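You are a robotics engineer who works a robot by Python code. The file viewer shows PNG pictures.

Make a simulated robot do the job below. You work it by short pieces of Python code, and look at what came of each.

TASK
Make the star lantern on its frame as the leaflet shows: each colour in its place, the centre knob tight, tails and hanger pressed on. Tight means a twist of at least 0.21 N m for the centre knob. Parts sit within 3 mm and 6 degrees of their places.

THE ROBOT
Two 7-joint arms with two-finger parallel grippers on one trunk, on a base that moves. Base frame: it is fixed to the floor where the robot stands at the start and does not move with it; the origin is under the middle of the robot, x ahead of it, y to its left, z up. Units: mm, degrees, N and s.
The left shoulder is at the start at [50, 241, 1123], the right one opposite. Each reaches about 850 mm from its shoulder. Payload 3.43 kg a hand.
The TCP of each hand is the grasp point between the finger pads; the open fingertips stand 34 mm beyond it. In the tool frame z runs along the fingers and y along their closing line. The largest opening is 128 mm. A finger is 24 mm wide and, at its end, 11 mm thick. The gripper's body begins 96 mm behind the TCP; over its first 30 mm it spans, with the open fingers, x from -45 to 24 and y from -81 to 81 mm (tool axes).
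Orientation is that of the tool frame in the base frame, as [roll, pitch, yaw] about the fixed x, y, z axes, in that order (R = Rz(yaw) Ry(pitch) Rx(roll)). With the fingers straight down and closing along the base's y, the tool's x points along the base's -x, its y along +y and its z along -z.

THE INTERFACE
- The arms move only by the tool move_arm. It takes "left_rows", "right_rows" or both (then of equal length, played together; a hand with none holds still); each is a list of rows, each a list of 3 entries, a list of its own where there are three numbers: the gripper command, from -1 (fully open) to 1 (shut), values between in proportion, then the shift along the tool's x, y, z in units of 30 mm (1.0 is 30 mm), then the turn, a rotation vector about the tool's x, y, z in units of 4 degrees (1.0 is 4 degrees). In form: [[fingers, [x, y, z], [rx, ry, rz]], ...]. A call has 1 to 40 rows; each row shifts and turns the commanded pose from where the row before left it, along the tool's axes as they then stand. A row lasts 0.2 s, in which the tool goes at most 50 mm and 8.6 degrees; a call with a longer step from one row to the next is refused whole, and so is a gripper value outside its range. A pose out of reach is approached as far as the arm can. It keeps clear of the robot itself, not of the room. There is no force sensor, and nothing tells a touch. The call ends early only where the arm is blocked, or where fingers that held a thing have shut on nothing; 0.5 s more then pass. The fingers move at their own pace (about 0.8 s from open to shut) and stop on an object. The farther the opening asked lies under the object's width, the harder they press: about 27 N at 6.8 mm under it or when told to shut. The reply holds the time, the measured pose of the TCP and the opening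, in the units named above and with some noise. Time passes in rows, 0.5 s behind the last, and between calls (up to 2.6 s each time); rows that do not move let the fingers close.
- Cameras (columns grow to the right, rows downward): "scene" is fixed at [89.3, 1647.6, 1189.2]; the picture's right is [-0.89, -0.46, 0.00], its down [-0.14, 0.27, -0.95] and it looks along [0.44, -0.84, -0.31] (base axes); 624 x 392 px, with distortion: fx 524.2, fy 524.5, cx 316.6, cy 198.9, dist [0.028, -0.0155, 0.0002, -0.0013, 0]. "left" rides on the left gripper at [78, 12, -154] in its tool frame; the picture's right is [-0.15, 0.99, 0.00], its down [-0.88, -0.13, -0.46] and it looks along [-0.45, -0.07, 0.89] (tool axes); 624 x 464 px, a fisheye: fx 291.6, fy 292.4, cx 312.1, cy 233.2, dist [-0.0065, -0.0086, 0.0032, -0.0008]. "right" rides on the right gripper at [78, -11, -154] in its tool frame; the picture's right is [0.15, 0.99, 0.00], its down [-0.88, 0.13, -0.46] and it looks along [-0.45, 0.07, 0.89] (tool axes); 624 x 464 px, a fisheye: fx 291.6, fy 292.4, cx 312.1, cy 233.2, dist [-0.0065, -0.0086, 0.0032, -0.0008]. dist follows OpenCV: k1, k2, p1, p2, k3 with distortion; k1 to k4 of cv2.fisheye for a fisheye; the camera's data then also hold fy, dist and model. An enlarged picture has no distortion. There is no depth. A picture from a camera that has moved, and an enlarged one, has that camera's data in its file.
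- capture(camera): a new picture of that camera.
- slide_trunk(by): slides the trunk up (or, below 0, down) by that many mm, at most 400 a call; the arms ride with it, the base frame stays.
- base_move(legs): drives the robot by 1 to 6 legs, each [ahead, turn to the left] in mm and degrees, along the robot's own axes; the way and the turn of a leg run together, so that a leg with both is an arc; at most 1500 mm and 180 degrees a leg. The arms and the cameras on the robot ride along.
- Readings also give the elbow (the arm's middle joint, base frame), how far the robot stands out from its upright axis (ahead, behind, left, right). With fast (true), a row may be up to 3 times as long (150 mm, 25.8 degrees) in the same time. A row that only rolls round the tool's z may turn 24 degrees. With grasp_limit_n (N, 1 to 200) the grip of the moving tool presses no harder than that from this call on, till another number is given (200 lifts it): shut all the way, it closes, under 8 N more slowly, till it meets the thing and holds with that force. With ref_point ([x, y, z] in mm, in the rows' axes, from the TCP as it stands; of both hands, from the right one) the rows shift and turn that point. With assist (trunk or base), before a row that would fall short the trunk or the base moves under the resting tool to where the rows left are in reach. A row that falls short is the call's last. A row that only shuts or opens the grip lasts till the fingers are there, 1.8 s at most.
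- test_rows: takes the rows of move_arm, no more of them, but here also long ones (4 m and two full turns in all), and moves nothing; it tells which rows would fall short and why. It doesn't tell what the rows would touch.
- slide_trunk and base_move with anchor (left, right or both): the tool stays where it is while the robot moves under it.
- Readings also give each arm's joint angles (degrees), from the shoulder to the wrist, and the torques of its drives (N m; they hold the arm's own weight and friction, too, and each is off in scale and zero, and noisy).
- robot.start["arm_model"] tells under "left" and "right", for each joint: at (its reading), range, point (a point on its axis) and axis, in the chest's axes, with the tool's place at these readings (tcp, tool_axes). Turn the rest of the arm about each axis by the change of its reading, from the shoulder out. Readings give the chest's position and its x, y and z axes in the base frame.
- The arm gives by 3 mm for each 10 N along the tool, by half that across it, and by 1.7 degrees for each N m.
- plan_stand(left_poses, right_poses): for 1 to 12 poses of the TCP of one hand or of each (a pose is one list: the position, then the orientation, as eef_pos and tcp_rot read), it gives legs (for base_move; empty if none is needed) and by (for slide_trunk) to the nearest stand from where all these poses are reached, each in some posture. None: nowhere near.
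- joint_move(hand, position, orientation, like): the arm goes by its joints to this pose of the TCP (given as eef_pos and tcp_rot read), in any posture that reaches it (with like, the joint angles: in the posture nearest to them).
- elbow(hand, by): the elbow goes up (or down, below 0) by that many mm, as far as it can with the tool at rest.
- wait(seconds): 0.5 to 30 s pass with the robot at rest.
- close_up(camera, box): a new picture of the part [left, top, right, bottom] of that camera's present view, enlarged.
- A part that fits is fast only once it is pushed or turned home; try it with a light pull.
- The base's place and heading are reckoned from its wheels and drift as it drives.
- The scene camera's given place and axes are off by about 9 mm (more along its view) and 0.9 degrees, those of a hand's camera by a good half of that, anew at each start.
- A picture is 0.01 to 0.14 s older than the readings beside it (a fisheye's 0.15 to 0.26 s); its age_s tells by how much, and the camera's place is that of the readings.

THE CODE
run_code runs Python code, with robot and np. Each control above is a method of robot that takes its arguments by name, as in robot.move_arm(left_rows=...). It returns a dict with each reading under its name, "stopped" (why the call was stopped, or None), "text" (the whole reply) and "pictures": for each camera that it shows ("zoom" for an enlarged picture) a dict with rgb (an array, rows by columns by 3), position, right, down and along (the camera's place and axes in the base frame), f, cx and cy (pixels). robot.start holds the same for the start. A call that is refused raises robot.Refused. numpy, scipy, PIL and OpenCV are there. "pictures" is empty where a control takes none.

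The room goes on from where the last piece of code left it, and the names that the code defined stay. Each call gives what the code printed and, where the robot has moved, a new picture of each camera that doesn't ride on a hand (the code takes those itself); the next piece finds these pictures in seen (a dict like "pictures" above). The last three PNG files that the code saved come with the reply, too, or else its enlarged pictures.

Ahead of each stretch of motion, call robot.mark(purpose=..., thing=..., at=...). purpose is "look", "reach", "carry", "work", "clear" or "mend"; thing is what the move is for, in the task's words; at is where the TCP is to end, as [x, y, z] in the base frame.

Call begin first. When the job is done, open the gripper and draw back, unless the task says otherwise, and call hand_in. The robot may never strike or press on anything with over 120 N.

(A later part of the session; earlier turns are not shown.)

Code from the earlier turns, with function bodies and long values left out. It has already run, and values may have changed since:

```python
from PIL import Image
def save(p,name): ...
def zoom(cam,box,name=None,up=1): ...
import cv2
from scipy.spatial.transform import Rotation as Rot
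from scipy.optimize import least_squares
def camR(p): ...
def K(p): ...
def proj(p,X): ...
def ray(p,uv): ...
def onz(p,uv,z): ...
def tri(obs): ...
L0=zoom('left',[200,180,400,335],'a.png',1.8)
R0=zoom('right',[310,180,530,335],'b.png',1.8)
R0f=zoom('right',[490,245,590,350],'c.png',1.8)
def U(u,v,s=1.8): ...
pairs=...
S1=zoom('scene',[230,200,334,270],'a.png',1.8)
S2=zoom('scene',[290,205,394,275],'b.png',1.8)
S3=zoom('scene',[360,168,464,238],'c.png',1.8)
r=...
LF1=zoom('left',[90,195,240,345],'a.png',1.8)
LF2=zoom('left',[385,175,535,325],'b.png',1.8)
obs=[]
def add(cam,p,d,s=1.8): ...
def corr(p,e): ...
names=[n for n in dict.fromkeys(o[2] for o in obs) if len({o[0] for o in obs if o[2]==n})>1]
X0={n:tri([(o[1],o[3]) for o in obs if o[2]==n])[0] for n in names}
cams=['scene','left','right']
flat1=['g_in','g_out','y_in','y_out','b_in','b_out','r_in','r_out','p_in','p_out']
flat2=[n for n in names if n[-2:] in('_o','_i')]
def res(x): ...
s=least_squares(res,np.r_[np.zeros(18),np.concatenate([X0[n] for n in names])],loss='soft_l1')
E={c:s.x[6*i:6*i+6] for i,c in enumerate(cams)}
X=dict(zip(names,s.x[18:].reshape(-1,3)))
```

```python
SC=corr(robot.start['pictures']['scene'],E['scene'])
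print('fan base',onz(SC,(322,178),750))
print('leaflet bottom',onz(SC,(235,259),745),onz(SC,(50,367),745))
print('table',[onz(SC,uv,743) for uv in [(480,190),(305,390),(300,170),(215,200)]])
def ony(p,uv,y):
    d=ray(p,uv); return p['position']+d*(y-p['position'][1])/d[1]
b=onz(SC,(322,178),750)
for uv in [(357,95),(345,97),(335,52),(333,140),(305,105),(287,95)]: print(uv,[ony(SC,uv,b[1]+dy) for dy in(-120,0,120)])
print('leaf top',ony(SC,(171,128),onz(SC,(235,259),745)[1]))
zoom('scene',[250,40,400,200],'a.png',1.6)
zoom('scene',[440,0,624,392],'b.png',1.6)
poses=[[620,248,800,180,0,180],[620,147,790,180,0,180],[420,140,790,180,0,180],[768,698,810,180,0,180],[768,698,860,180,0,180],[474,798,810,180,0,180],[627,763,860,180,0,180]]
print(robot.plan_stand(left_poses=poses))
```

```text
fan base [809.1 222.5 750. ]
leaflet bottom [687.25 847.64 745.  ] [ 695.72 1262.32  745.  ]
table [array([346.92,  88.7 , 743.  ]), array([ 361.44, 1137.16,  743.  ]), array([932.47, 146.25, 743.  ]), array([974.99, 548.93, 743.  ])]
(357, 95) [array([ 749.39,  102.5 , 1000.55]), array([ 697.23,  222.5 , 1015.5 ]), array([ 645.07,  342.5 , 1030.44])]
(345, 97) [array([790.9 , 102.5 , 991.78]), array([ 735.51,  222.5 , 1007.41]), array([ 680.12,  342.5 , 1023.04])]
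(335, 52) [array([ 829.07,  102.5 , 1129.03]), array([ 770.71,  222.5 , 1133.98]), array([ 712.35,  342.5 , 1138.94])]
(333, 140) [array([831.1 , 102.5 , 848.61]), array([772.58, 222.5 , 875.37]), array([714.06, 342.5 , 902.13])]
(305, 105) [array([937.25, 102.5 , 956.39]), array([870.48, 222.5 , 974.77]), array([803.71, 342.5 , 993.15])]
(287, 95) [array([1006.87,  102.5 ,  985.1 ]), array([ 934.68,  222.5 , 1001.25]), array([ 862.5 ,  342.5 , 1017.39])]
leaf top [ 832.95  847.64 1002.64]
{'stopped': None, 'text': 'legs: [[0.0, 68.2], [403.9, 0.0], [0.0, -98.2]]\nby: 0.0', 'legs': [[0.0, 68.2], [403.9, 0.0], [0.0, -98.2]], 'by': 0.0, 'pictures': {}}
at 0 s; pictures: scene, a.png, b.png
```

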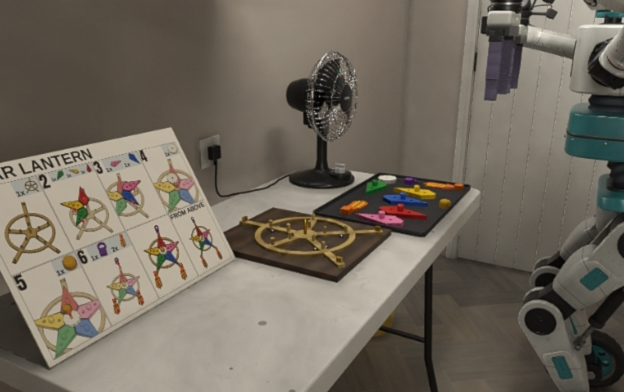

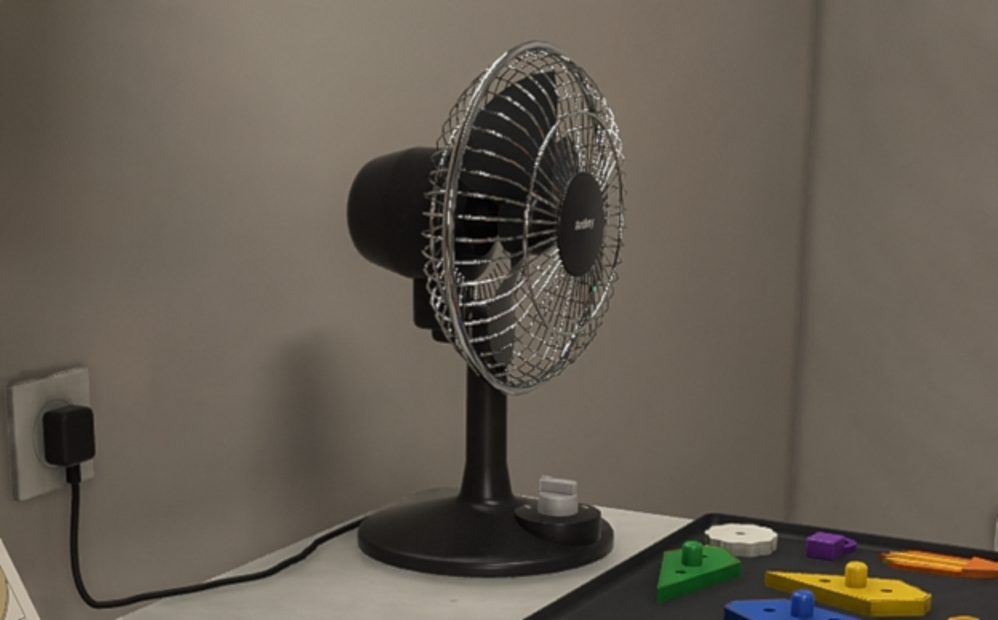

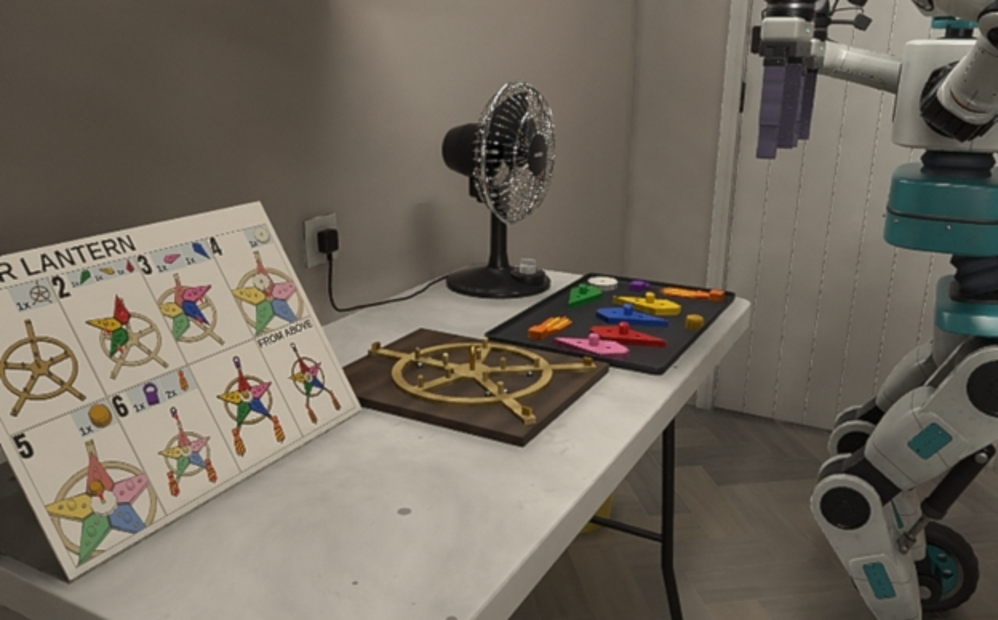

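```python
F=corr(zoom('scene',[250,40,400,200]),E['scene'])
pts=onz(F,[U(*q,1.6) for q in [(359,548),(400,569),(485,577),(570,569),(612,549)]],743); print(pts)
pr=onz(corr(R0,E['right']),[U(*q) for q in [(95,850),(150,832),(210,828),(270,840),(325,875)]],745); print(pr)
def circ(P):
    A=np.c_[2*P[:,:2],np.ones(len(P))]; s=np.linalg.lstsq(A,(P[:,:2]**2).sum(1),rcond=None)[0]; return s[:2],np.sqrt(s[2]+s[0]**2+s[1]**2)
print(circ(pts),circ(pr),circ(np.r_[pts,pr]))
c=circ(np.r_[pts,pr])[0]
print('hub',ony(F,U(583,224,1.6),c[1]),'rimtop',ony(F,U(535,42,1.6),c[1]),'rim near',ony(F,U(447,220,1.6),c[1]+140),'rim far',ony(F,U(610,215,1.6),c[1]-140))
AM=robot.start['arm_model']
def fk(h,q,full=False):
    m=AM[h]; R=np.eye(3); t=np.zeros(3); P=[];A=[]
    for a,p,q0,qi in zip(m['axis'],m['point'],m['at'],q):
        a=np.array(a);p=np.array(p); P.append(R@p+t);A.append(R@a)
        Ri=Rot.from_rotvec(a/np.linalg.norm(a)*np.radians(qi-q0)).as_matrix()
        t=t+R@(p-Ri@p); R=R@Ri
    T=R@np.array(m['tcp'])+t; Rt=R@np.array(m['tool_axes']).T
    return (T,Rt,np.array(P),np.array(A)) if full else (T,Rt)
P=np.array(AM['left']['point']); print(np.linalg.norm(P[3]-P[1]),np.linalg.norm(P[5]-P[3]))
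for q4 in (2,10,20,30,45,144):
    q=list(AM['left']['at']);q[3]=q4;Pp=fk('left',q,True)[2];print(q4,np.linalg.norm(Pp[5]-Pp[1]))
B=corr(zoom('scene',[440,0,624,392]),E['scene'])
print('knee',ony(B,U(812,500,1.6),130),'waist',ony(B,U(886,220,1.6),0),'hip',ony(B,U(935,320,1.6),60),'chest',ony(B,U(895,100,1.6),100))
print('tableleg foot',onz(corr(robot.capture(camera='left')['pictures']['left'],E['left']),(256,153),0),onz(corr(R0,E['right']),U(120,60),0),onz(corr(R0,E['right']),U(1030,208),0))
```

```text
[[894.26 283.54 743.  ]
 [835.71 319.52 743.  ]
 [767.81 306.58 743.  ]
 [719.86 254.85 743.  ]
 [714.52 186.4  743.  ]]
[[733.18 157.2  745.  ]
 [714.39 186.44 745.  ]
 [706.46 220.33 745.  ]
 [711.09 257.12 745.  ]
 [734.8  296.49 745.  ]]
(array([816.3 , 214.52]), np.float64(105.02255619322264)) (array([807.66, 226.04]), np.float64(101.37587366813591)) (array([810.78, 220.98]), np.float64(102.19639723517649))
hub [ 731.25  220.98 1005.23] rimtop [ 774.21  220.98 1137.16] rim near [ 772.8   360.98 1019.9 ] rim far [771.09  80.98 995.67]
310.632129696849 300.7272850939868
2 610.6559636325624
10 611.2137723462978
20 607.7257066984932
30 599.6137273021009
45 578.9206039868949
144 226.72242247381257
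knee [190.27 130.   386.1 ] waist [142.31   0.   902.66] hip [ 38.97  60.   746.74] chest [ 152.15  100.   1116.67]
tableleg foot [398.65 170.17   0.  ] [398.48 175.48   0.  ] [ 417.89 1199.72    0.  ]
at 0 s; pictures: 030_zoom.png, 031_zoom.png
```

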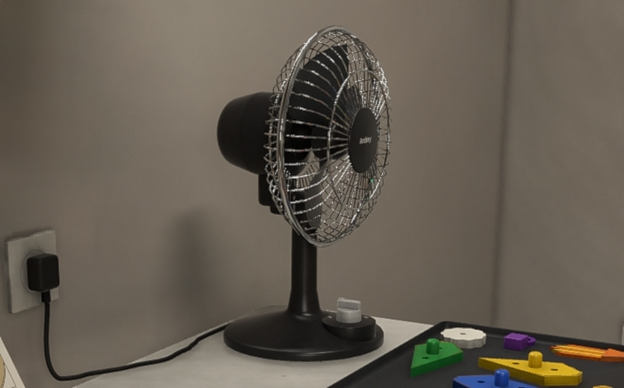

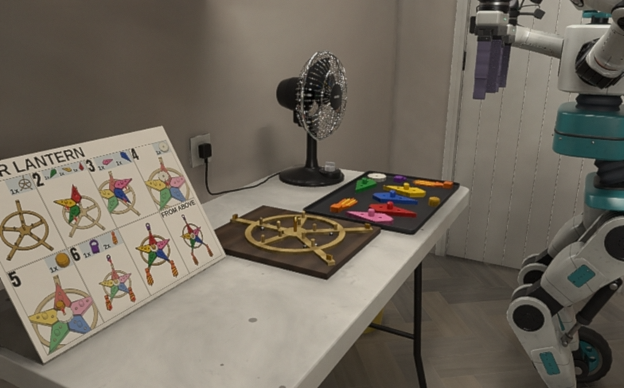

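```python
RG=np.array(AM['left']['range'])
def Rdown(psi): return Rot.from_euler('xyz',[180,0,psi],degrees=True).as_matrix()
def Rz(a): return Rot.from_euler('z',a,degrees=True).as_matrix()
def ik(h,T,Rt,q0,it=60):
    q=np.array(q0,float); mid=RG.mean(1); hw=(RG[:,1]-RG[:,0])/2
    for i in range(it):
        t,R,P,A=fk(h,q,True)
        e=np.r_[(T-t)/300,Rot.from_matrix(Rt@R.T).as_rotvec()]
        J=np.r_[np.cross(A,t-P).T/300,A.T]
        Jp=J.T@np.linalg.inv(J@J.T+1e-4*np.eye(6))
        g=-((q-mid)/hw)**5*0.3*(i<it-8); g[6]=0
        dq=Jp@e+(np.eye(7)-Jp@J)@g
        q+=np.degrees(dq*min(1,0.3/np.abs(dq).max()))
    return q,np.linalg.norm(e)
tg={'green':(621,248,797),'ros':(620,147,785),'t2':(420,140,785),'knob':(415,295,785),'knobup':(415,295,850),'red':(478,430,850),'tabB':(470,605,850),'tabG':(474,798,850),'ctr':(605,699,830),'Y':(627,763,815),'tabR':(768,698,805)}
for sh,hd in [((235,545),-10),((235,545),-20),((235,545),-30),((225,545),-20),((245,520),-20)]:
    base=np.r_[sh,0]-Rz(hd)@[50,241,0]; print('stand',base,hd)
    for k,t in tg.items():
        T=Rz(hd).T@(np.array(t)-base-[0,0,1123]); q,e=ik('left',T,Rdown(180-hd),AM['left']['at'])
        print('  ',k,q.round(0),round(e,3),'margin',np.minimum(q-RG[:,0],RG[:,1]-q)[:6].min().round(0))
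```

```text
stand [143.91 316.34   0.  ] -10
   green [-83. 173.  63.  79. 103. -66.  78.] 0.0 margin -26.0
   ros [-93. 191.  71.  53.  99. -73.  73.] 0.0 margin -44.0
   t2 [-91. 192.  72.  91.  89. -72. 113.] 0.0 margin -45.0
   knob [-81. 170.  61. 123.  83. -62. 123.] 0.0 margin -23.0
   knobup [-71. 168.  67. 127.  95. -64. 120.] 0.0 margin -21.0
   red [-56. 143.  45. 135.  95. -55.  96.] 0.0 margin 4.0
   tabB [ 15.  94. -26. 140.  84. -80.  59.] 0.0 margin 4.0
   tabG [ 47. 116. -69. 118.  98. -65.  13.] 0.0 margin 26.0
   ctr [ 43.  82. -49. 105.  83. -86.  31.] 0.0 margin 29.0
   Y [ 41.  81. -48.  92.  83. -84.  18.] 0.0 margin 31.0
   tabR [-75. 136.  34.  55. 129. -63.   5.] 0.0 margin -9.0
stand [105.59 335.64   0.  ] -20
   green [-80. 164.  57.  79. 107. -63.  77.] 0.0 margin -17.0
   ros [-90. 182.  66.  53. 105. -71.  73.] 0.0 margin -35.0
   t2 [-87. 183.  69.  91.  93. -68. 113.] 0.0 margin -36.0
   knob [-76. 163.  55. 123.  84. -58. 124.] 0.0 margin -16.0
   knobup [-67. 160.  61. 127.  96. -61. 119.] 0.0 margin -13.0
   red [-50. 136.  36. 135.  95. -55.  96.] 0.0 margin 9.0
   tabB [ 26. 108. -44. 140.  88. -67.  60.] 0.0 margin 4.0
   tabG [ 54. 124. -80. 118.  99. -63.  13.] 0.0 margin 23.0
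   ctr [ 24.  95. -39. 105.  91. -75.  32.] 0.0 margin 39.0
   Y [ 30.  94. -47.  92.  93. -73.  18.] 0.0 margin 42.0
   tabR [-71. 127.  28.  55. 131. -62.   5.] 0.0 margin -5.0
stand [ 71.2  361.29   0.  ] -30
   green [-76. 157.  50.  79. 111. -60.  75.] 0.0 margin -10.0
   ros [-88. 173.  61.  53. 110. -68.  72.] 0.0 margin -26.0
   t2 [-84. 175.  64.  91.  96. -65. 113.] 0.0 margin -28.0
   knob [-72. 156.  49. 123.  86. -53. 124.] 0.0 margin -9.0
   knobup [-63. 152.  54. 127.  98. -58. 119.] 0.0 margin -5.0
   red [-43. 128.  27. 135.  95. -56.  96.] 0.0 margin 9.0
   tabB [ 39. 116. -61. 140.  89. -63.  60.] 0.0 margin 4.0
   tabG [ 58. 133. -88. 118. 100. -61.  13.] 0.0 margin 14.0
   ctr [ 37. 106. -60. 105.  98. -66.  31.] 0.0 margin 39.0
   Y [ 42. 104. -67.  92. 101. -66.  17.] 0.0 margin 43.0
   tabR [ 57.  70. -57.  55.  80. -86.  12.] 0.0 margin 29.0
stand [ 95.59 335.64   0.  ] -20
   green [-80. 165.  57.  77. 108. -63.  74.] 0.0 margin -18.0
   ros [-91. 182.  66.  50. 105. -72.  70.] 0.0 margin -35.0
   t2 [-87. 183.  68.  90.  93. -68. 111.] 0.0 margin -36.0
   knob [-76. 162.  55. 122.  86. -57. 121.] 0.0 margin -15.0
   knobup [-67. 159.  60. 125.  97. -61. 117.] 0.0 margin -12.0
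   red [-50. 136.  36. 133.  96. -55.  93.] 0.0 margin 11.0
   tabB [ 24. 107. -41. 138.  88. -68.  59.] 0.0 margin 6.0
   tabG [ 54. 123. -79. 116.  99. -64.  13.] 0.0 margin 24.0
   ctr [ 24.  93. -37. 102.  90. -77.  31.] 0.0 margin 38.0
   Y [ 31.  92. -45.  89.  92. -75.  18.] 0.0 margin 40.0
   tabR [-74. 129.  30.  50. 132. -64.   3.] 0.0 margin -8.0
stand [115.59 310.64   0.  ] -20
   green [-77. 161.  54.  86. 106. -60.  79.] 0.0 margin -14.0
   ros [-87. 176.  64.  64. 105. -68.  77.] 0.0 margin -29.0
   t2 [-86. 180.  67.  98.  91. -67. 117.] 0.0 margin -33.0
   knob [-75. 160.  53. 129.  81. -56. 127.] 0.0 margin -13.0
   knobup [-65. 157.  59. 132.  94. -60. 122.] 0.0 margin -10.0
   red [-46. 131.  31. 139.  93. -55.  94.] 0.0 margin 5.0
   tabB [ 35. 113. -56. 141.  89. -64.  54.] 0.0 margin 3.0
   tabG [ 57. 126. -83. 115. 100. -63.   7.] 0.0 margin 21.0
   ctr [ 29. 100. -47. 104.  94. -71.  27.] 0.0 margin 40.0
   Y [ 34.  98. -54.  90.  97. -70.  14.] 0.0 margin 45.0
   tabR [ 64.  64. -63.  56.  79. -86.   9.] 0.0 margin 29.0
at 0 s; pictures: none, as the robot has not moved
```

```python
from scipy.optimize import minimize
def ik2(h,T,Rt,q0):
    mid=RG.mean(1); hw=(RG[:,1]-RG[:,0])/2
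    def f(q):
        t,R=fk(h,q); return np.r_[(T-t),Rot.from_matrix(Rt@R.T).as_rotvec()*300,(((q-mid)/hw)**3)[:6]*2]
    s=least_squares(f,q0,max_nfev=40); return s.x,np.linalg.norm(s.fun[:6])
for sh,hd in [((225,545),-15),((225,545),-30)]:
    base=np.r_[sh,0]-Rz(hd)@[50,241,0]; print('stand',base,hd)
    for k,t in tg.items():
        T=Rz(hd).T@(np.array(t)-base-[0,0,1123]); q,e=ik2('left',T,Rdown(180-hd),[80,40,-70,100,80,-90,50])
        el=Rz(hd)@fk('left',q,True)[2][3]+base+[0,0,1123]
        print('  ',k,q.round(0),round(e,3),'margin',np.minimum(q-RG[:,0],RG[:,1]-q)[:6].min().round(0),el.round(0))
```

```text
stand [114.33 325.15   0.  ] -15
   green [ 82.  16. -95.  77.  84. -81.  77.] 0.005 margin 34.0 [ 532.  531. 1081.]
   ros [ 78.  -5. -91.  50.  81. -83.  71.] 0.018 margin 18.0 [ 503.  421. 1061.]
   t2 [ 80.  -4. -99.  90.  80. -82. 111.] 0.012 margin 19.0 [ 506.  425. 1067.]
   knob [  83.   22. -104.  122.   75.  -79.  117.] 0.008 margin 22.0 [ 532.  565. 1082.]
   knobup [  95.   22. -103.  125.   88.  -78.  118.] 0.009 margin 19.0 [ 534.  564. 1147.]
   red [ 90.  55. -98. 133.  84. -84.  93.] 0.019 margin 11.0 [ 476.  729. 1120.]
   tabB [  6. 106. -23. 138.  89. -67.  59.] 0.028 margin 6.0 [ 312.  833. 1203.]
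   tabG [ 50. 118. -74. 116.  98. -65.  13.] 0.007 margin 28.0 [ 204.  842. 1211.]
   ctr [ 54.  86. -63. 102.  86. -82.  31.] 0.006 margin 33.0 [ 339.  834. 1108.]
   Y [ 51.  86. -61.  89.  88. -80.  18.] 0.006 margin 35.0 [ 340.  833. 1106.]
   tabR [ 76.  55. -81.  50.  85. -83.  10.] 0.005 margin 32.0 [ 471.  729. 1079.]
stand [ 61.2  361.29   0.  ] -30
   green [ 81.  31. -93.  77.  84. -81.  77.] 0.004 margin 34.0 [ 532.  532. 1080.]
   ros [ 79.  10. -89.  50.  82. -82.  71.] 0.007 margin 33.0 [ 504.  421. 1063.]
   t2 [ 82.  10. -98.  90.  82. -80. 111.] 0.006 margin 33.0 [ 507.  423. 1075.]
   knob [  80.   37. -101.  122.   75.  -80.  117.] 0.008 margin 22.0 [ 531.  567. 1076.]
   knobup [  93.   38. -101.  125.   87.  -81.  118.] 0.01 margin 19.0 [ 535.  567. 1134.]
   red [ 83.  70. -91. 133.  83. -86.  93.] 0.019 margin 11.0 [ 474.  730. 1108.]
   tabB [ 40. 114. -60. 138.  90. -65.  59.] 0.03 margin 6.0 [ 315.  828. 1215.]
   tabG [ 57. 131. -87. 116. 101. -61.  13.] 0.014 margin 16.0 [ 211.  838. 1226.]
   ctr [ 31. 105. -54. 102.  99. -66.  30.] 0.002 margin 42.0 [ 356.  820. 1185.]
   Y [ 36. 103. -62.  89. 102. -66.  16.] 0.002 margin 44.0 [ 358.  822. 1171.]
   tabR [ 69.  69. -75.  50.  87. -82.  10.] 0.005 margin 33.0 [ 472.  729. 1083.]
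at 0 s; pictures: none, as the robot has not moved
```

```python
robot.mark(purpose='reach',thing='stand for the star lantern frame and its parts',at=[498,641,1089])
r=robot.base_move(legs=[[0,74.4],[350,0],[0,-94.5]]); print(r['text']); last=r
for c in ['left','right']:
    p=robot.capture(camera=c)['pictures'][c]; save(p,c+'.png')
```

```text
time: 9.5
left_eef_pos: [502.3, 642.9, 1089.4]
left_tcp_rot: [-180.0, 0.1, 159.6]
left_finger_gap: 128.1
left_joint angles: [31.0, 113.7, -4.0, 117.0, 122.2, -104.7, 23.8]
left_joint torques: [3.46, 8.41, 4.96, -3.01, 0.07, -0.05, -0.03]
left_elbow: [284.4, 828.7, 1239.5]
right_eef_pos: [397.2, 282.2, 1067.1]
right_tcp_rot: [180.0, 0.1, 159.6]
right_finger_gap: 128.1
right_joint angles: [100.7, -0.2, -66.0, 99.4, -74.5, 111.3, -75.2]
right_joint torques: [11.78, 1.7, 6.23, -1.27, 0.08, 0.12, 0.09]
right_elbow: [350.6, 6.6, 1189.8]
trunk travel left (down, up): [-294.0, 107.0]
robot x, y, heading: [97.6, 338.7, -20.4]
stands out: [413.0, 280.0, 596.0, 299.0]
chest position: [97.9, 339.2, 1122.9]
chest axes: [[0.9372, -0.3488, 0.0], [0.3488, 0.9372, 0.0], [0.0, 0.0, 1.0]]
at 10 s; pictures: scene, left.png, right.png
```

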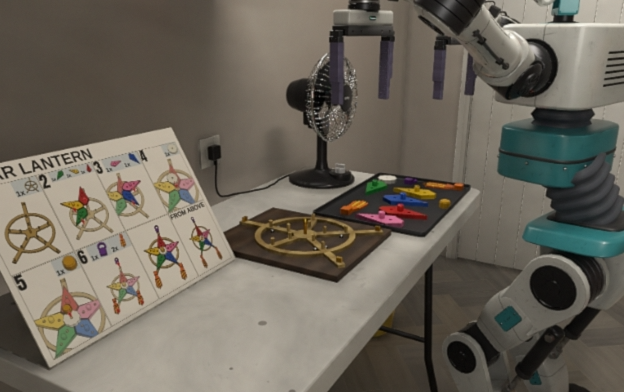

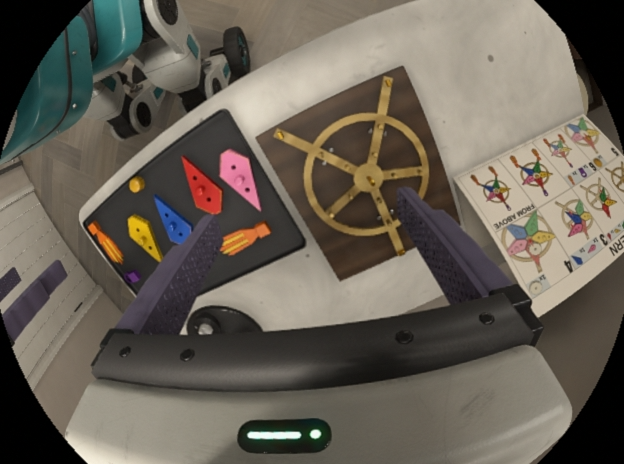

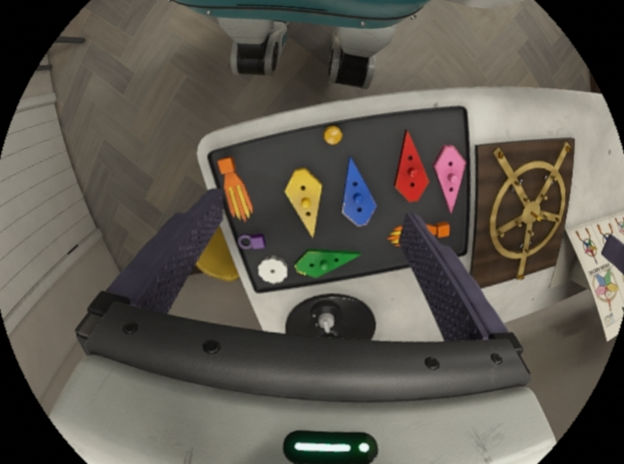

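```python
def cap(c): return robot.capture(camera=c)['pictures'][c]
def look(c,Xc,half,name=None,up=1.6,full=None):
    full=full or cap(c); fc=corr(full,E[c]); Xc=np.array(Xc,float)
    pts=proj(fc,Xc+half*np.array([[np.cos(a),np.sin(a),0] for a in np.linspace(0,6.28,12)]))
    lo=pts.min(0);hi=pts.max(0); H,W=full['rgb'].shape[:2]
    box=[int(max(0,lo[0])),int(max(0,lo[1])),int(min(W,hi[0]+1)),int(min(H,hi[1]+1))]
    p=zoom(c,box,name,up); p['cam']=c; return p
PC={'g':(621,248),'y':(494,244),'r':(478,430),'p':(501,503),'b':(505,331),'ros':(619,147),'knob':(415,295),'han':(562,125),'t1':(598,470),'t2':(450,135)}
V={}
for c in ['left','right']:
    V[c+'1']={k:look(c,[*xy,758],75) for k,xy in PC.items()}
    V[c+'1']['frame']=look(c,[605,699,770],185,c+'.png',1.8)
    V[c+'1']['hub']=look(c,[605,699,775],105)
save(V['left1']['hub'],'a.png')
def toolpose(r,h='left'): return np.array(r[h+'_eef_pos'],float),Rot.from_euler('xyz',r[h+'_tcp_rot'],degrees=True).as_matrix()
for rr,p,h in [(robot.start,L0,'left'),(last,V['left1']['hub'],'left'),(robot.start,R0,'right'),(last,V['right1']['hub'],'right')]:
    t,R=toolpose(rr,h); print(R.T@(p['position']-t), (R.T@camR(p)).T.ravel()*100)
```

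```text
[  77.8   11.3 -154.5] [-14.55  98.94   0.02 -88.06 -12.95 -45.58 -45.1   -6.65  89.01]
[  77.44   11.   -154.24] [-14.52  98.94   0.09 -88.11 -12.89 -45.5  -45.    -6.69  89.05]
[  79.8   -12.37 -153.18] [ 14.62  98.93  -0.02 -88.11  13.01 -45.47 -44.98   6.67  89.07]
[  77.89  -11.03 -153.84] [ 14.55  98.94  -0.2  -88.23  12.88 -45.27 -44.76   6.77  89.16]
at 10 s; pictures: left.png, right.png, a.png
```

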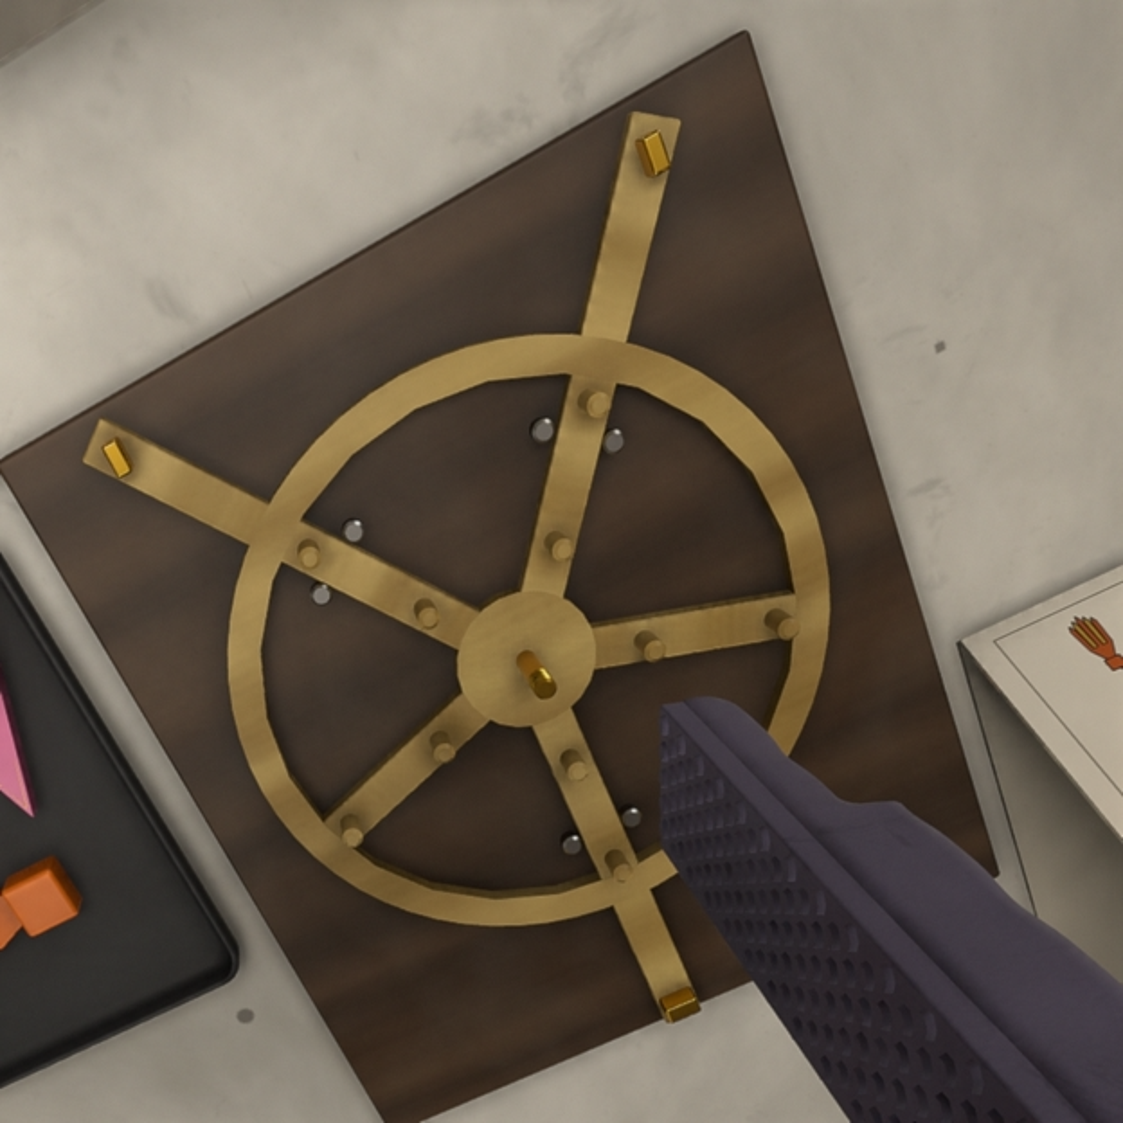

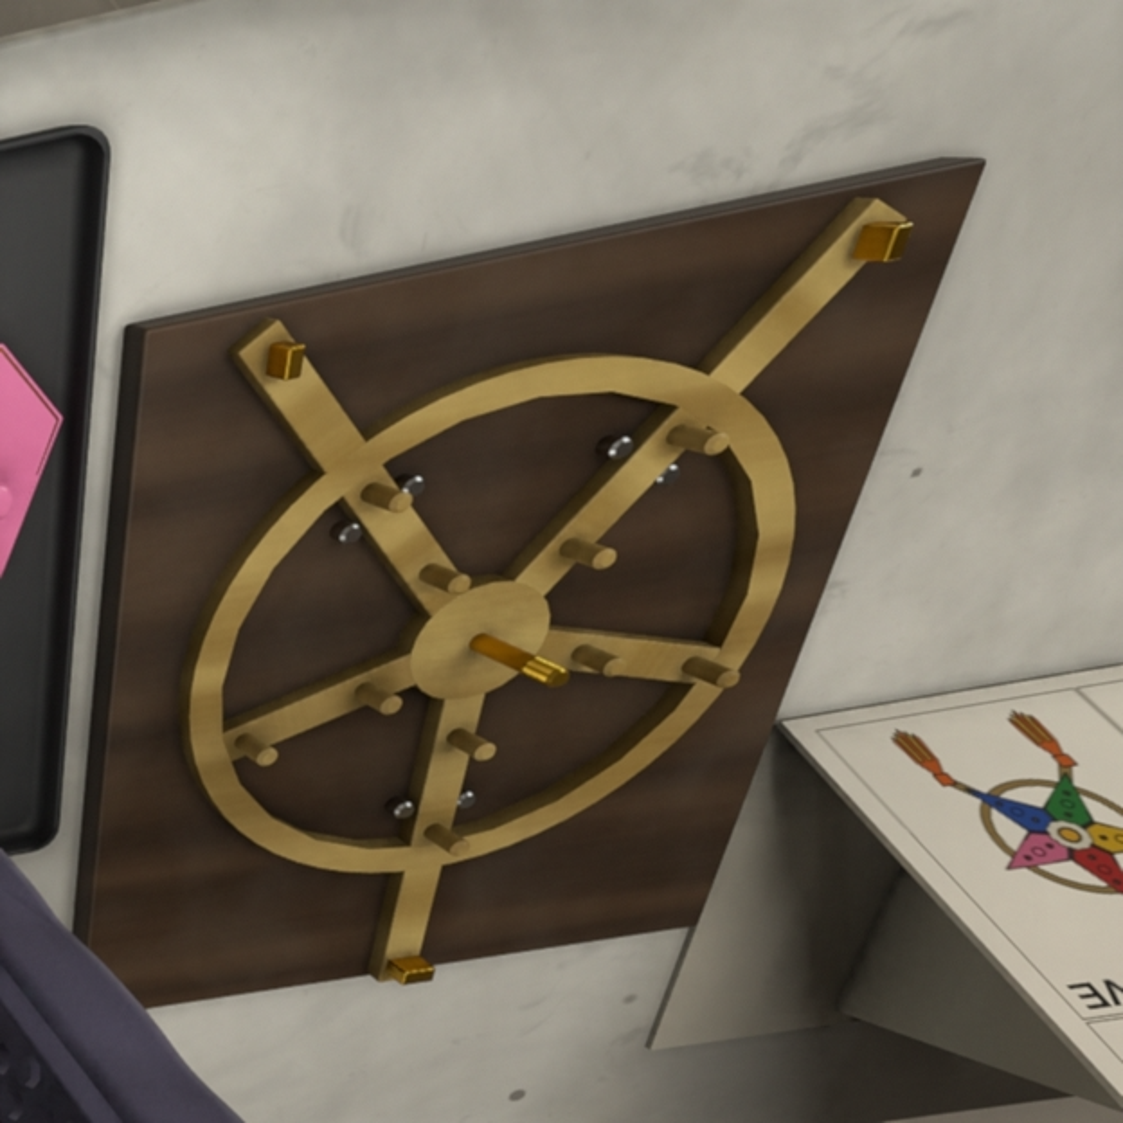

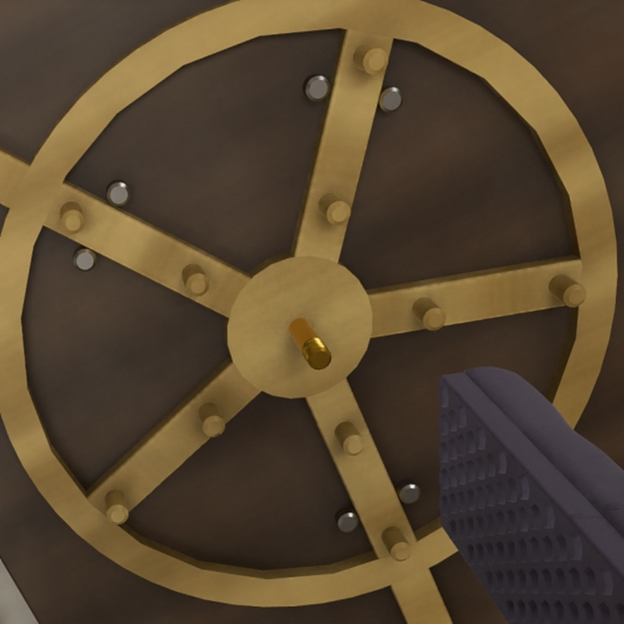

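```python
from scipy.ndimage import map_coordinates, gaussian_filter, label
def rect(p,c,half,res=0.2,R=np.eye(3)):
    # picture up = R x axis, picture left = R y axis
    hx,hy=(half,half) if np.isscalar(half) else half
    a=np.arange(hx,-hx-1e-6,-res);b=np.arange(hy,-hy-1e-6,-res); A,Bm=np.meshgrid(a,b,indexing='ij')
    Xw=np.array(c,float)+np.stack([A,Bm,0*A],-1)@R.T
    uv=proj(p,Xw).astype(np.float32)
    return cv2.remap(p['rgb'],uv[...,0],uv[...,1],cv2.INTER_CUBIC),Xw
def grid(im,half,res,step=10):
    hx,hy=(half,half) if np.isscalar(half) else half
    im=im.copy(); ov=im.copy()
    for v in np.arange(-(hx//step)*step,hx+1e-6,step):
        i=int(round((hx-v)/res)); cv2.line(ov,(0,i),(im.shape[1],i),(0,255,255),1); cv2.putText(im,'%g'%v,(2,i-2),0,0.4,(255,255,255),1);cv2.putText(ov,'%g'%v,(2,i-2),0,0.4,(255,255,255),1)
    for v in np.arange(-(hy//step)*step,hy+1e-6,step):
        i=int(round((hy-v)/res)); cv2.line(ov,(i,0),(i,im.shape[0]),(0,255,255),1); cv2.putText(im,'%g'%v,(i+2,10),0,0.4,(255,255,255),1);cv2.putText(ov,'%g'%v,(i+2,10),0,0.4,(255,255,255),1)
    return cv2.addWeighted(im,0.7,ov,0.3,0)
def hole(p,c,rad=4.5,search=6,R=np.eye(3),sign=1):
    res=0.1; half=search+rad+3; im,Xw=rect(p,c,half,res,R); g=gaussian_filter(im.astype(float).max(2),2)*sign
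    n=int((rad+1.6)/res); yy,xx=np.mgrid[-n:n+1,-n:n+1]; rr=np.hypot(xx,yy)*res
    k=((rr>rad+.2)&(rr<rad+1.4))*1.; k/=k.sum(); k2=((rr<rad-.2)&(rr>rad-1.6))*1.; k-=k2/k2.sum()
    sc=cv2.filter2D(g,-1,k); m=len(g)//2; s=int(search/res); sub=sc[m-s:m+s+1,m-s:m+s+1]; i,j=np.unravel_index(sub.argmax(),sub.shape); ci=np.array([i+m-s,j+m-s],float)
    an=np.linspace(0,2*np.pi,72,endpoint=False); d=np.c_[np.cos(an),np.sin(an)]; rs=np.arange(rad-1.3,rad+1.3,0.02)/res
    P=ci+d[:,None]*rs[None,:,None]; v=map_coordinates(g,[P[...,0],P[...,1]],order=3); dv=np.gradient(v,axis=1); e=P[np.arange(72),dv.argmax(1)]
    f=least_squares(lambda x:np.linalg.norm(e-x[:2],axis=1)-x[2],[*ci,rad/res],loss='cauchy',f_scale=1.)
    Xc=np.array(c,float)+R@[half-f.x[0]*res,half-f.x[1]*res,0]
    return Xc,f.x[2]*res,np.median(np.abs(f.fun))*res,sub.max()
for v,c in [('left1','left'),('right1','right')]:
    for n in flat1+['rosette']:
        p=corr(V[v][n[0] if n!='rosette' else 'ros'],E[c]); h=hole(p,X[n],search=10); print(v,n,h[0],h[0]-X[n],np.round(h[1:],2))
p=corr(V['right1']['b'],E['right']); a=hole(p,X['b_in'],search=10)[0];b=hole(p,X['b_out'],search=10)[0]
th=np.degrees(np.arctan2(*(b-a)[1::-1]))
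Image.fromarray(grid(rect(p,(a+b)/2,(80,45),0.15,Rz(th))[0],(80,45),0.15)).save('a.png')
p=zoom('scene',[130,200,240,300])
src=np.float32([U(441,95),U(690,1),U(886,400),U(655,532)])
# leaflet plane
P1=onz(SC,(235,259),745);P2=onz(SC,(50,367),745);P3=ony(SC,(171,128),P1[1]-3)
u=(P1-P2)/np.linalg.norm(P1-P2); w=P3-P1; w-=u*(w@u); w/=np.linalg.norm(w); Rl=np.c_[w,-u,np.cross(w,-u)]
Image.fromarray(rect(corr(p,E['scene']),P1-u*105+w*70,(75,110),0.2,Rl)[0]).save('b.png')
```

```text
left1 g_in [615.48 227.35 758.79] [-6.64  2.6   0.  ] [4.86 0.24 9.17]
left1 g_out [622.05 277.88 758.78] [1.59 5.48 0.  ] [3.72 0.28 6.55]
left1 y_in [465.64 247.5  758.83] [-4.54  2.44  0.  ] [  4.5    0.03 114.47]
left1 y_out [513.48 245.02 758.78] [-4.54  2.55  0.  ] [ 4.47  0.03 99.46]
left1 b_in [524.83 333.62 758.8 ] [-4.46  2.99  0.  ] [  4.5    0.03 102.23]
left1 b_out [476.97 333.83 758.79] [-4.62  3.05  0.  ] [  4.48   0.03 106.09]
left1 r_in [497.83 432.5  758.77] [-4.63  3.41  0.  ] [  4.51   0.02 114.84]
left1 r_out [450.02 433.71 758.8 ] [-4.75  3.48  0.  ] [  4.48   0.02 114.27]
left1 p_in [472.37 507.64 758.8 ] [-4.64  3.57  0.  ] [  4.47   0.02 142.84]
left1 p_out [520.17 506.49 758.77] [-4.53  3.7   0.  ] [  4.5    0.02 135.71]
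left1 rosette [617.65 139.57 758.64] [-1.82 -7.83  0.  ] [4.45 0.52 2.61]
right1 g_in [619.59 230.06 758.79] [-2.53  5.32  0.  ] [ 4.49  0.02 82.02]
right1 g_out [618.47 277.8  758.78] [-1.99  5.4   0.  ] [ 4.48  0.04 80.95]
right1 y_in [468.07 249.62 758.83] [-2.1   4.55  0.  ] [  4.46   0.03 144.94]
right1 y_out [515.78 247.29 758.78] [-2.25  4.82  0.  ] [  4.5    0.03 132.56]
right1 b_in [527.09 335.52 758.8 ] [-2.21  4.9   0.  ] [  4.49   0.02 113.71]
right1 b_out [479.3  335.64 758.79] [-2.29  4.87  0.  ] [  4.48   0.03 119.54]
right1 r_in [500.1  434.24 758.77] [-2.35  5.15  0.  ] [  4.47   0.02 116.41]
right1 r_out [452.27 435.38 758.8 ] [-2.51  5.15  0.  ] [  4.48   0.02 120.22]
right1 p_in [474.66 509.61 758.8 ] [-2.35  5.54  0.  ] [  4.48   0.02 144.73]
right1 p_out [522.6  508.57 758.77] [-2.1   5.78  0.  ] [  4.49   0.02 136.57]
right1 rosette [617.35 153.1  758.64] [-2.12  5.7   0.  ] [  4.59   0.02 115.52]
at 10 s; pictures: a.png, b.png
```

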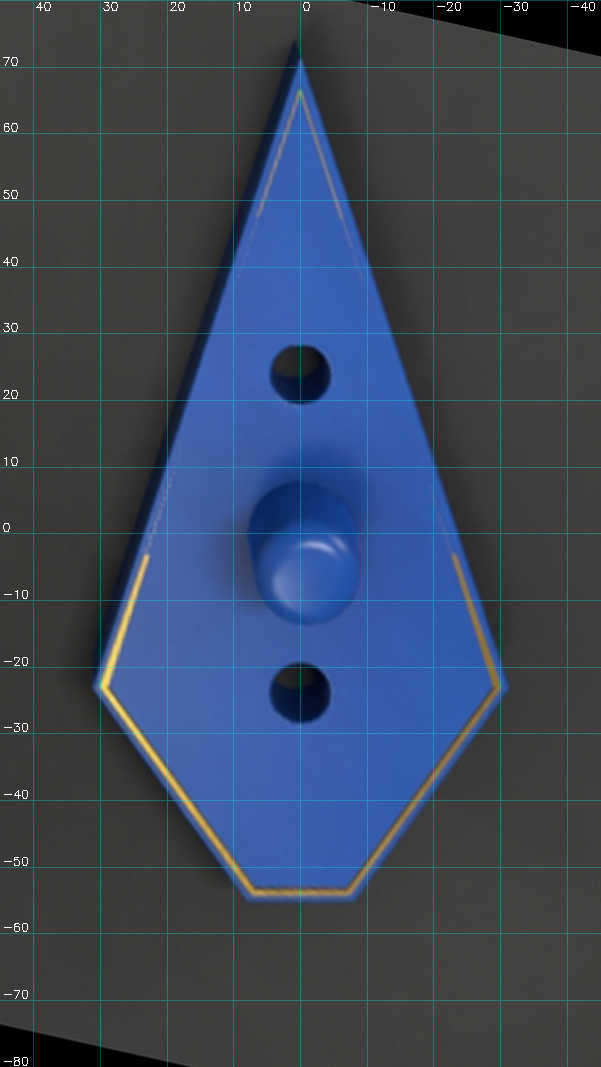

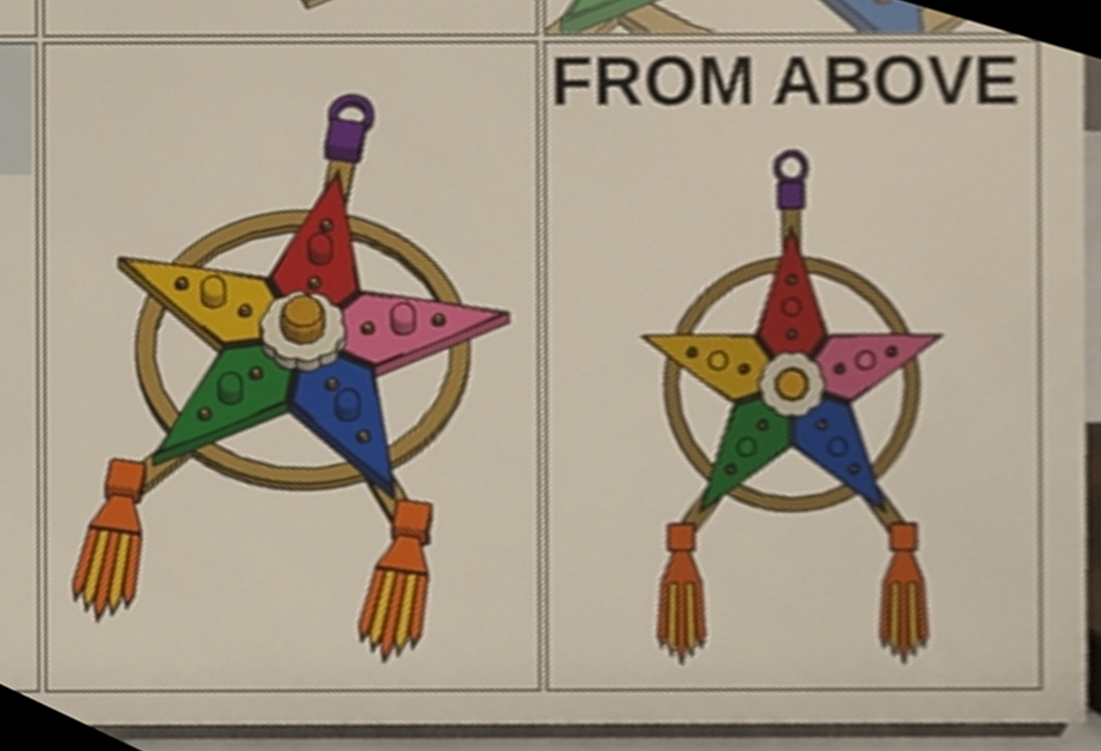

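```python
MC=np.array([[-0.1455,0.9894,0],[-0.8810,-0.1296,-0.4550],[-0.4502,-0.0662,0.8905]]).T; u_,s_,v_=np.linalg.svd(MC); MC=u_@v_
MT=np.array([78,11.5,-154.])
def tool_of(p):
    R=camR(p)@MC.T; return p['position']-R@MT,R
def intool(p):
    q=dict(p); q['position']=MT.copy(); q['right'],q['down'],q['along']=MC.T; return corr(q,PAR['E_left'])
PAR={'E_left':E['left'].copy(),'E_right':E['right'].copy(),'E_scene':E['scene'].copy(),'odo':np.array([-3.5,4.3,0.]),'zp':np.array([758.8]),'sp':np.array([24.]),
 'frame':np.array([601.3,703.6,-1.2,765.]),'fs':np.array([8,112,25,44,92,16,37.]),'ros':np.array([616,152,758.8])}
PRI={'E_left':(np.zeros(6),[3,3,4,.35,.35,.35]),'E_right':(np.zeros(6),[3,3,4,.35,.35,.35]),'E_scene':(np.zeros(6),[6,6,9,.6,.6,.6]),'odo':(np.zeros(3),[10,10,1]),'fs':(PAR['fs'].copy(),[1,3,2,1,1,1,2])}
for k in 'gyrpb':
    a,b=X[k+'_in'],X[k+'_out']; PAR[k]=np.r_[(a+b)[:2]/2+[-3.5,4.3],np.degrees(np.arctan2(*(b-a)[1::-1]))]
SP={'R':0,'Y':72,'G':144,'B':216,'Pk':288}
def ud(a): a=np.radians(a); return np.stack([np.cos(a),np.sin(a),0*a],-1)
def fr2w(L,P=None): f=(P or PAR)['frame']; return np.asarray(L,float)@Rz(f[2]).T+f[[0,1,3]]
def point(n,P):
    if n in flat1: q=P[n[0]]; return np.r_[q[:2],P['zp']]+ud(q[2])*P['sp']*(1 if n.endswith('out') else -1)
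    if n=='rosette': return P['ros']
    if n[-2:] in('_o','_i'): return fr2w(ud(SP[n[:-2]])*P['fs'][3+(n[-1]=='o')]+[0,0,P['fs'][5]],P)
    if n=='bolt': return fr2w([0,0,P['fs'][6]],P)
    return P['X'+n]
VIEWS={}
def newview(name,cam,stand=1):
    VIEWS[name]={'cam':cam,'stand':stand,'pts':[],'edges':[]}; PAR['N'+name]=np.zeros(6); PRI['N'+name]=(np.zeros(6),[.4,.4,.4,.06,.06,.06])
def cv(p,v,P=None):
    P=P or PAR; w=VIEWS[v]; q=corr(p,P['E_'+w['cam']]+P['N'+v])
    if w['stand']==0:
        o=P['odo'];R=Rz(o[2]); q['position']=R@(q['position']-[550,450,0])+[550+o[0],450+o[1],0]
        for k in('right','down','along'): q[k]=R@q[k]
    return q
# frame edge samples: base point + normal * shape parameter
EB=[];EN=[];EI=[]
for s_,a in SP.items():
    for r_ in list(np.arange(30,96,3.))+(list(np.arange(117,155,3.)) if s_ in 'RGB' else []):
        for sg in(1,-1): EB.append(ud(a)*r_);EN.append(ud(a+90*sg));EI.append(0)
for a in np.arange(0,360,2.5):
    if min(abs((a-b+180)%360-180) for b in(0,144,216))>7: EB.append(np.zeros(3));EN.append(ud(a));EI.append(1)
for b in SP.values():
    for a in(26,31,36,41,46): EB.append(np.zeros(3));EN.append(ud(a+b));EI.append(2)
EB,EN,EI=map(np.array,(EB,EN,EI))
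def samp(p,Xw,order=1):
    uv=proj(p,Xw); im=p['rgb'].astype(float)
    return np.stack([map_coordinates(gaussian_filter(im[...,c],0.8),[uv[...,1],uv[...,0]],order=order,cval=np.nan) for c in range(3)],-1),uv
def frame_edges(p,v,srch=2.5):
    q=cv(p,v); Pw=fr2w(EB+EN*PAR['fs'][EI][:,None]); Nw=EN@Rz(PAR['frame'][2]).T
    t=np.arange(-srch-1.5,srch+1.5,0.05); col,uv=samp(q,Pw[:,None]+Nw[:,None]*t[None,:,None]); g=gaussian_filter(np.nan_to_num(col[...,:2].mean(2)),(0,3),order=(0,1))
    idx=[];px=[];nn=[]
    for i in range(len(Pw)):
        if Nw[i]@(q['position']-Pw[i])>-2 or np.isnan(col[i]).any(): continue
        j=30+g[i,30:-30].argmin(); ci,co=col[i,j-25],col[i,j+25]
        if not(ci[0]>90 and .72<ci[1]/ci[0]<.92 and .28<ci[2]/ci[0]<.6 and co[0]<.68*ci[0] and co[0]>co[2]*1.1): continue
        tg_=proj(q,Pw[i]+np.cross([0,0,1],Nw[i])*.5)-proj(q,Pw[i]); tg_/=np.linalg.norm(tg_)
        idx.append(i);px.append(uv[i,j]);nn.append([tg_[1],-tg_[0]])
    return (p,np.array(idx,int),np.array(px).reshape(-1,2),np.array(nn).reshape(-1,2))
def add_hole(v,p,n,search=4,rad=4.5):
    q=cv(p,v); h=hole(q,point(n,PAR),rad,search); ok=h[2]<0.07 and h[3]>30 and abs(h[1]-rad)<.25
    if ok: VIEWS[v]['pts'].append((p,n,proj(q,h[0]),0.4))
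    return ok,h
TIPS=[]
def vres(v,P):
    r=[]; cache={}
    for p,n,uv,sg in VIEWS[v]['pts']:
        if id(p) not in cache: cache[id(p)]=cv(p,v,P)
        r.append((proj(cache[id(p)],point(n,P))-uv)/sg)
    for p,idx,px,nn in VIEWS[v]['edges']:
        if len(idx): r.append(((proj(cv(p,v,P),fr2w(EB[idx]+EN[idx]*P['fs'][EI[idx]][:,None],P))-px)*nn).sum(1)/1.0)
    return np.concatenate(r) if r else np.zeros(0)
def pres(P):
    r=[(P[k]-m)/s for k,(m,s) in PRI.items()]
    for p,Xt,uv,sg in TIPS:
        q=dict(p); q['position']=MT.copy(); q['right'],q['down'],q['along']=MC.T; r.append((proj(corr(q,P['E_left']),Xt)-uv)/sg)
    return np.concatenate(r)
def BA(it=5,show=True):
    keys=list(PAR); off=dict(zip(keys,np.r_[0,np.cumsum([len(PAR[k]) for k in keys])])); n=sum(len(PAR[k]) for k in keys)
    for _ in range(it):
        H=np.eye(n)*1e-4; g=np.zeros(n)
        for v in list(VIEWS)+[None]:
            f=(lambda P:vres(v,P)) if v else pres
            class Tr(dict):
                def __getitem__(s,k): used.add(k); return dict.__getitem__(s,k)
            used=set(); r0=f(Tr(PAR))
            if not len(r0): continue
            w=1/(1+(r0/1.5)**2) if v else np.ones(len(r0)); cols=[];J=[]
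            for k in used:
                for i in range(len(PAR[k])):
                    P=dict(PAR);P[k]=PAR[k].copy();P[k][i]+=1e-3; J.append((f(P)-r0)/1e-3);cols.append(off[k]+i)
            J=np.array(J); H[np.ix_(cols,cols)]+=(J*w)@J.T; g[cols]+=J@(w*r0)
        d=-np.linalg.solve(H,g)
        for k in keys: PAR[k]=PAR[k]+d[off[k]:off[k]+len(PAR[k])]
    sd=np.sqrt(np.diag(np.linalg.inv(H)))
    if show:
        for k in ['E_left','zp','sp','frame','fs']: print(k,PAR[k],'+-',sd[off[k]:off[k]+len(PAR[k])])
        for v in VIEWS: r0=vres(v,PAR); print(' ',v,len(r0),'med %.2f'%(np.median(np.abs(r0)) if len(r0) else 0),PAR['N'+v])
newview('scene','scene',0);newview('left0','left',0);newview('right0','right',0);newview('left1','left');newview('right1','right')
for c,p,n,uv in obs:
    v={'scene':'scene','left':'left0','right':'right0'}[c]
    if n in flat1 or n=='rosette':
        if c=='scene' or not add_hole(v,p,n)[0]: VIEWS[v]['pts'].append((p,n,uv,0.7))
    elif n[-2:] in('_o','_i') or n=='bolt': VIEWS[v]['pts'].append((p,n,uv,0.8))
for v in('left1','right1'):
    for n in flat1+['rosette']: add_hole(v,V[v][n[0] if n!='rosette' else 'ros'],n)
BA(3,False)
EP={'scene':[S1,S2],'left0':[LF2],'right0':[R0f],'left1':[V['left1']['frame'],V['left1']['hub']],'right1':[V['right1']['frame'],V['right1']['hub']]}
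for s_ in(3,1):
    for v,ps in EP.items(): VIEWS[v]['edges']=[frame_edges(p,v,s_) for p in ps]
    BA(4,s_==1)
for p,Xt,uv in[(LF1,[12,-64,34],(995,210)),(LF1,[-12,-64,34],(1041,352)),(LF2,[12,64,34],(70,209)),(LF2,[-12,64,34],(71,368))]:
    print(Xt,onz(intool(p),U(*uv),34))
print({k:PAR[k] for k in ['g','y','r','p','b','ros','odo','E_right']})
```

```text
E_left [0.25 1.55 1.16 0.33 0.5  0.17] +- [2.1  2.05 2.63 0.07 0.09 0.16]
zp [757.3] +- [3.11]
sp [23.93] +- [0.11]
frame [603.96 704.18  -0.97 763.94] +- [2.28 2.3  0.18 3.09]
fs [  7.77 111.89  26.05  43.99  91.7   15.92  36.96] +- [0.05 0.5  0.13 0.26 0.43 0.14 0.35]
  scene 297 med 0.22 [ 0.03 -0.02 -0.03  0.   -0.   -0.  ]
  left0 72 med 0.11 [-0.17 -0.06 -0.01 -0.   -0.04 -0.01]
  right0 190 med 0.19 [ 0.14  0.23 -0.17 -0.03  0.03  0.05]
  left1 457 med 0.16 [0.17 0.09 0.02 0.01 0.05 0.01]
  right1 423 med 0.21 [-0.14 -0.24  0.2   0.01 -0.05 -0.03]
[12, -64, 34] [  7.9  -67.01  34.  ]
[-12, -64, 34] [-15.15 -67.05  34.  ]
[12, 64, 34] [ 7.79 63.05 34.  ]
[-12, 64, 34] [-15.43  62.99  34.  ]
{'g': array([619.91, 252.35,  91.52]), 'y': array([492.51, 246.94,  -2.81]), 'r': array([476.51, 433.19, 178.67]), 'p': array([498.76, 507.16,  -1.24]), 'b': array([503.67, 334.11, 179.84]), 'ros': array([618.66, 151.11, 756.92]), 'odo': array([-4.56,  3.26,  0.16]), 'E_right': array([ 0.01, -0.41,  3.04, -0.44, -0.6 ,  0.51])}
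at 10 s; pictures: none, as the robot has not moved
```

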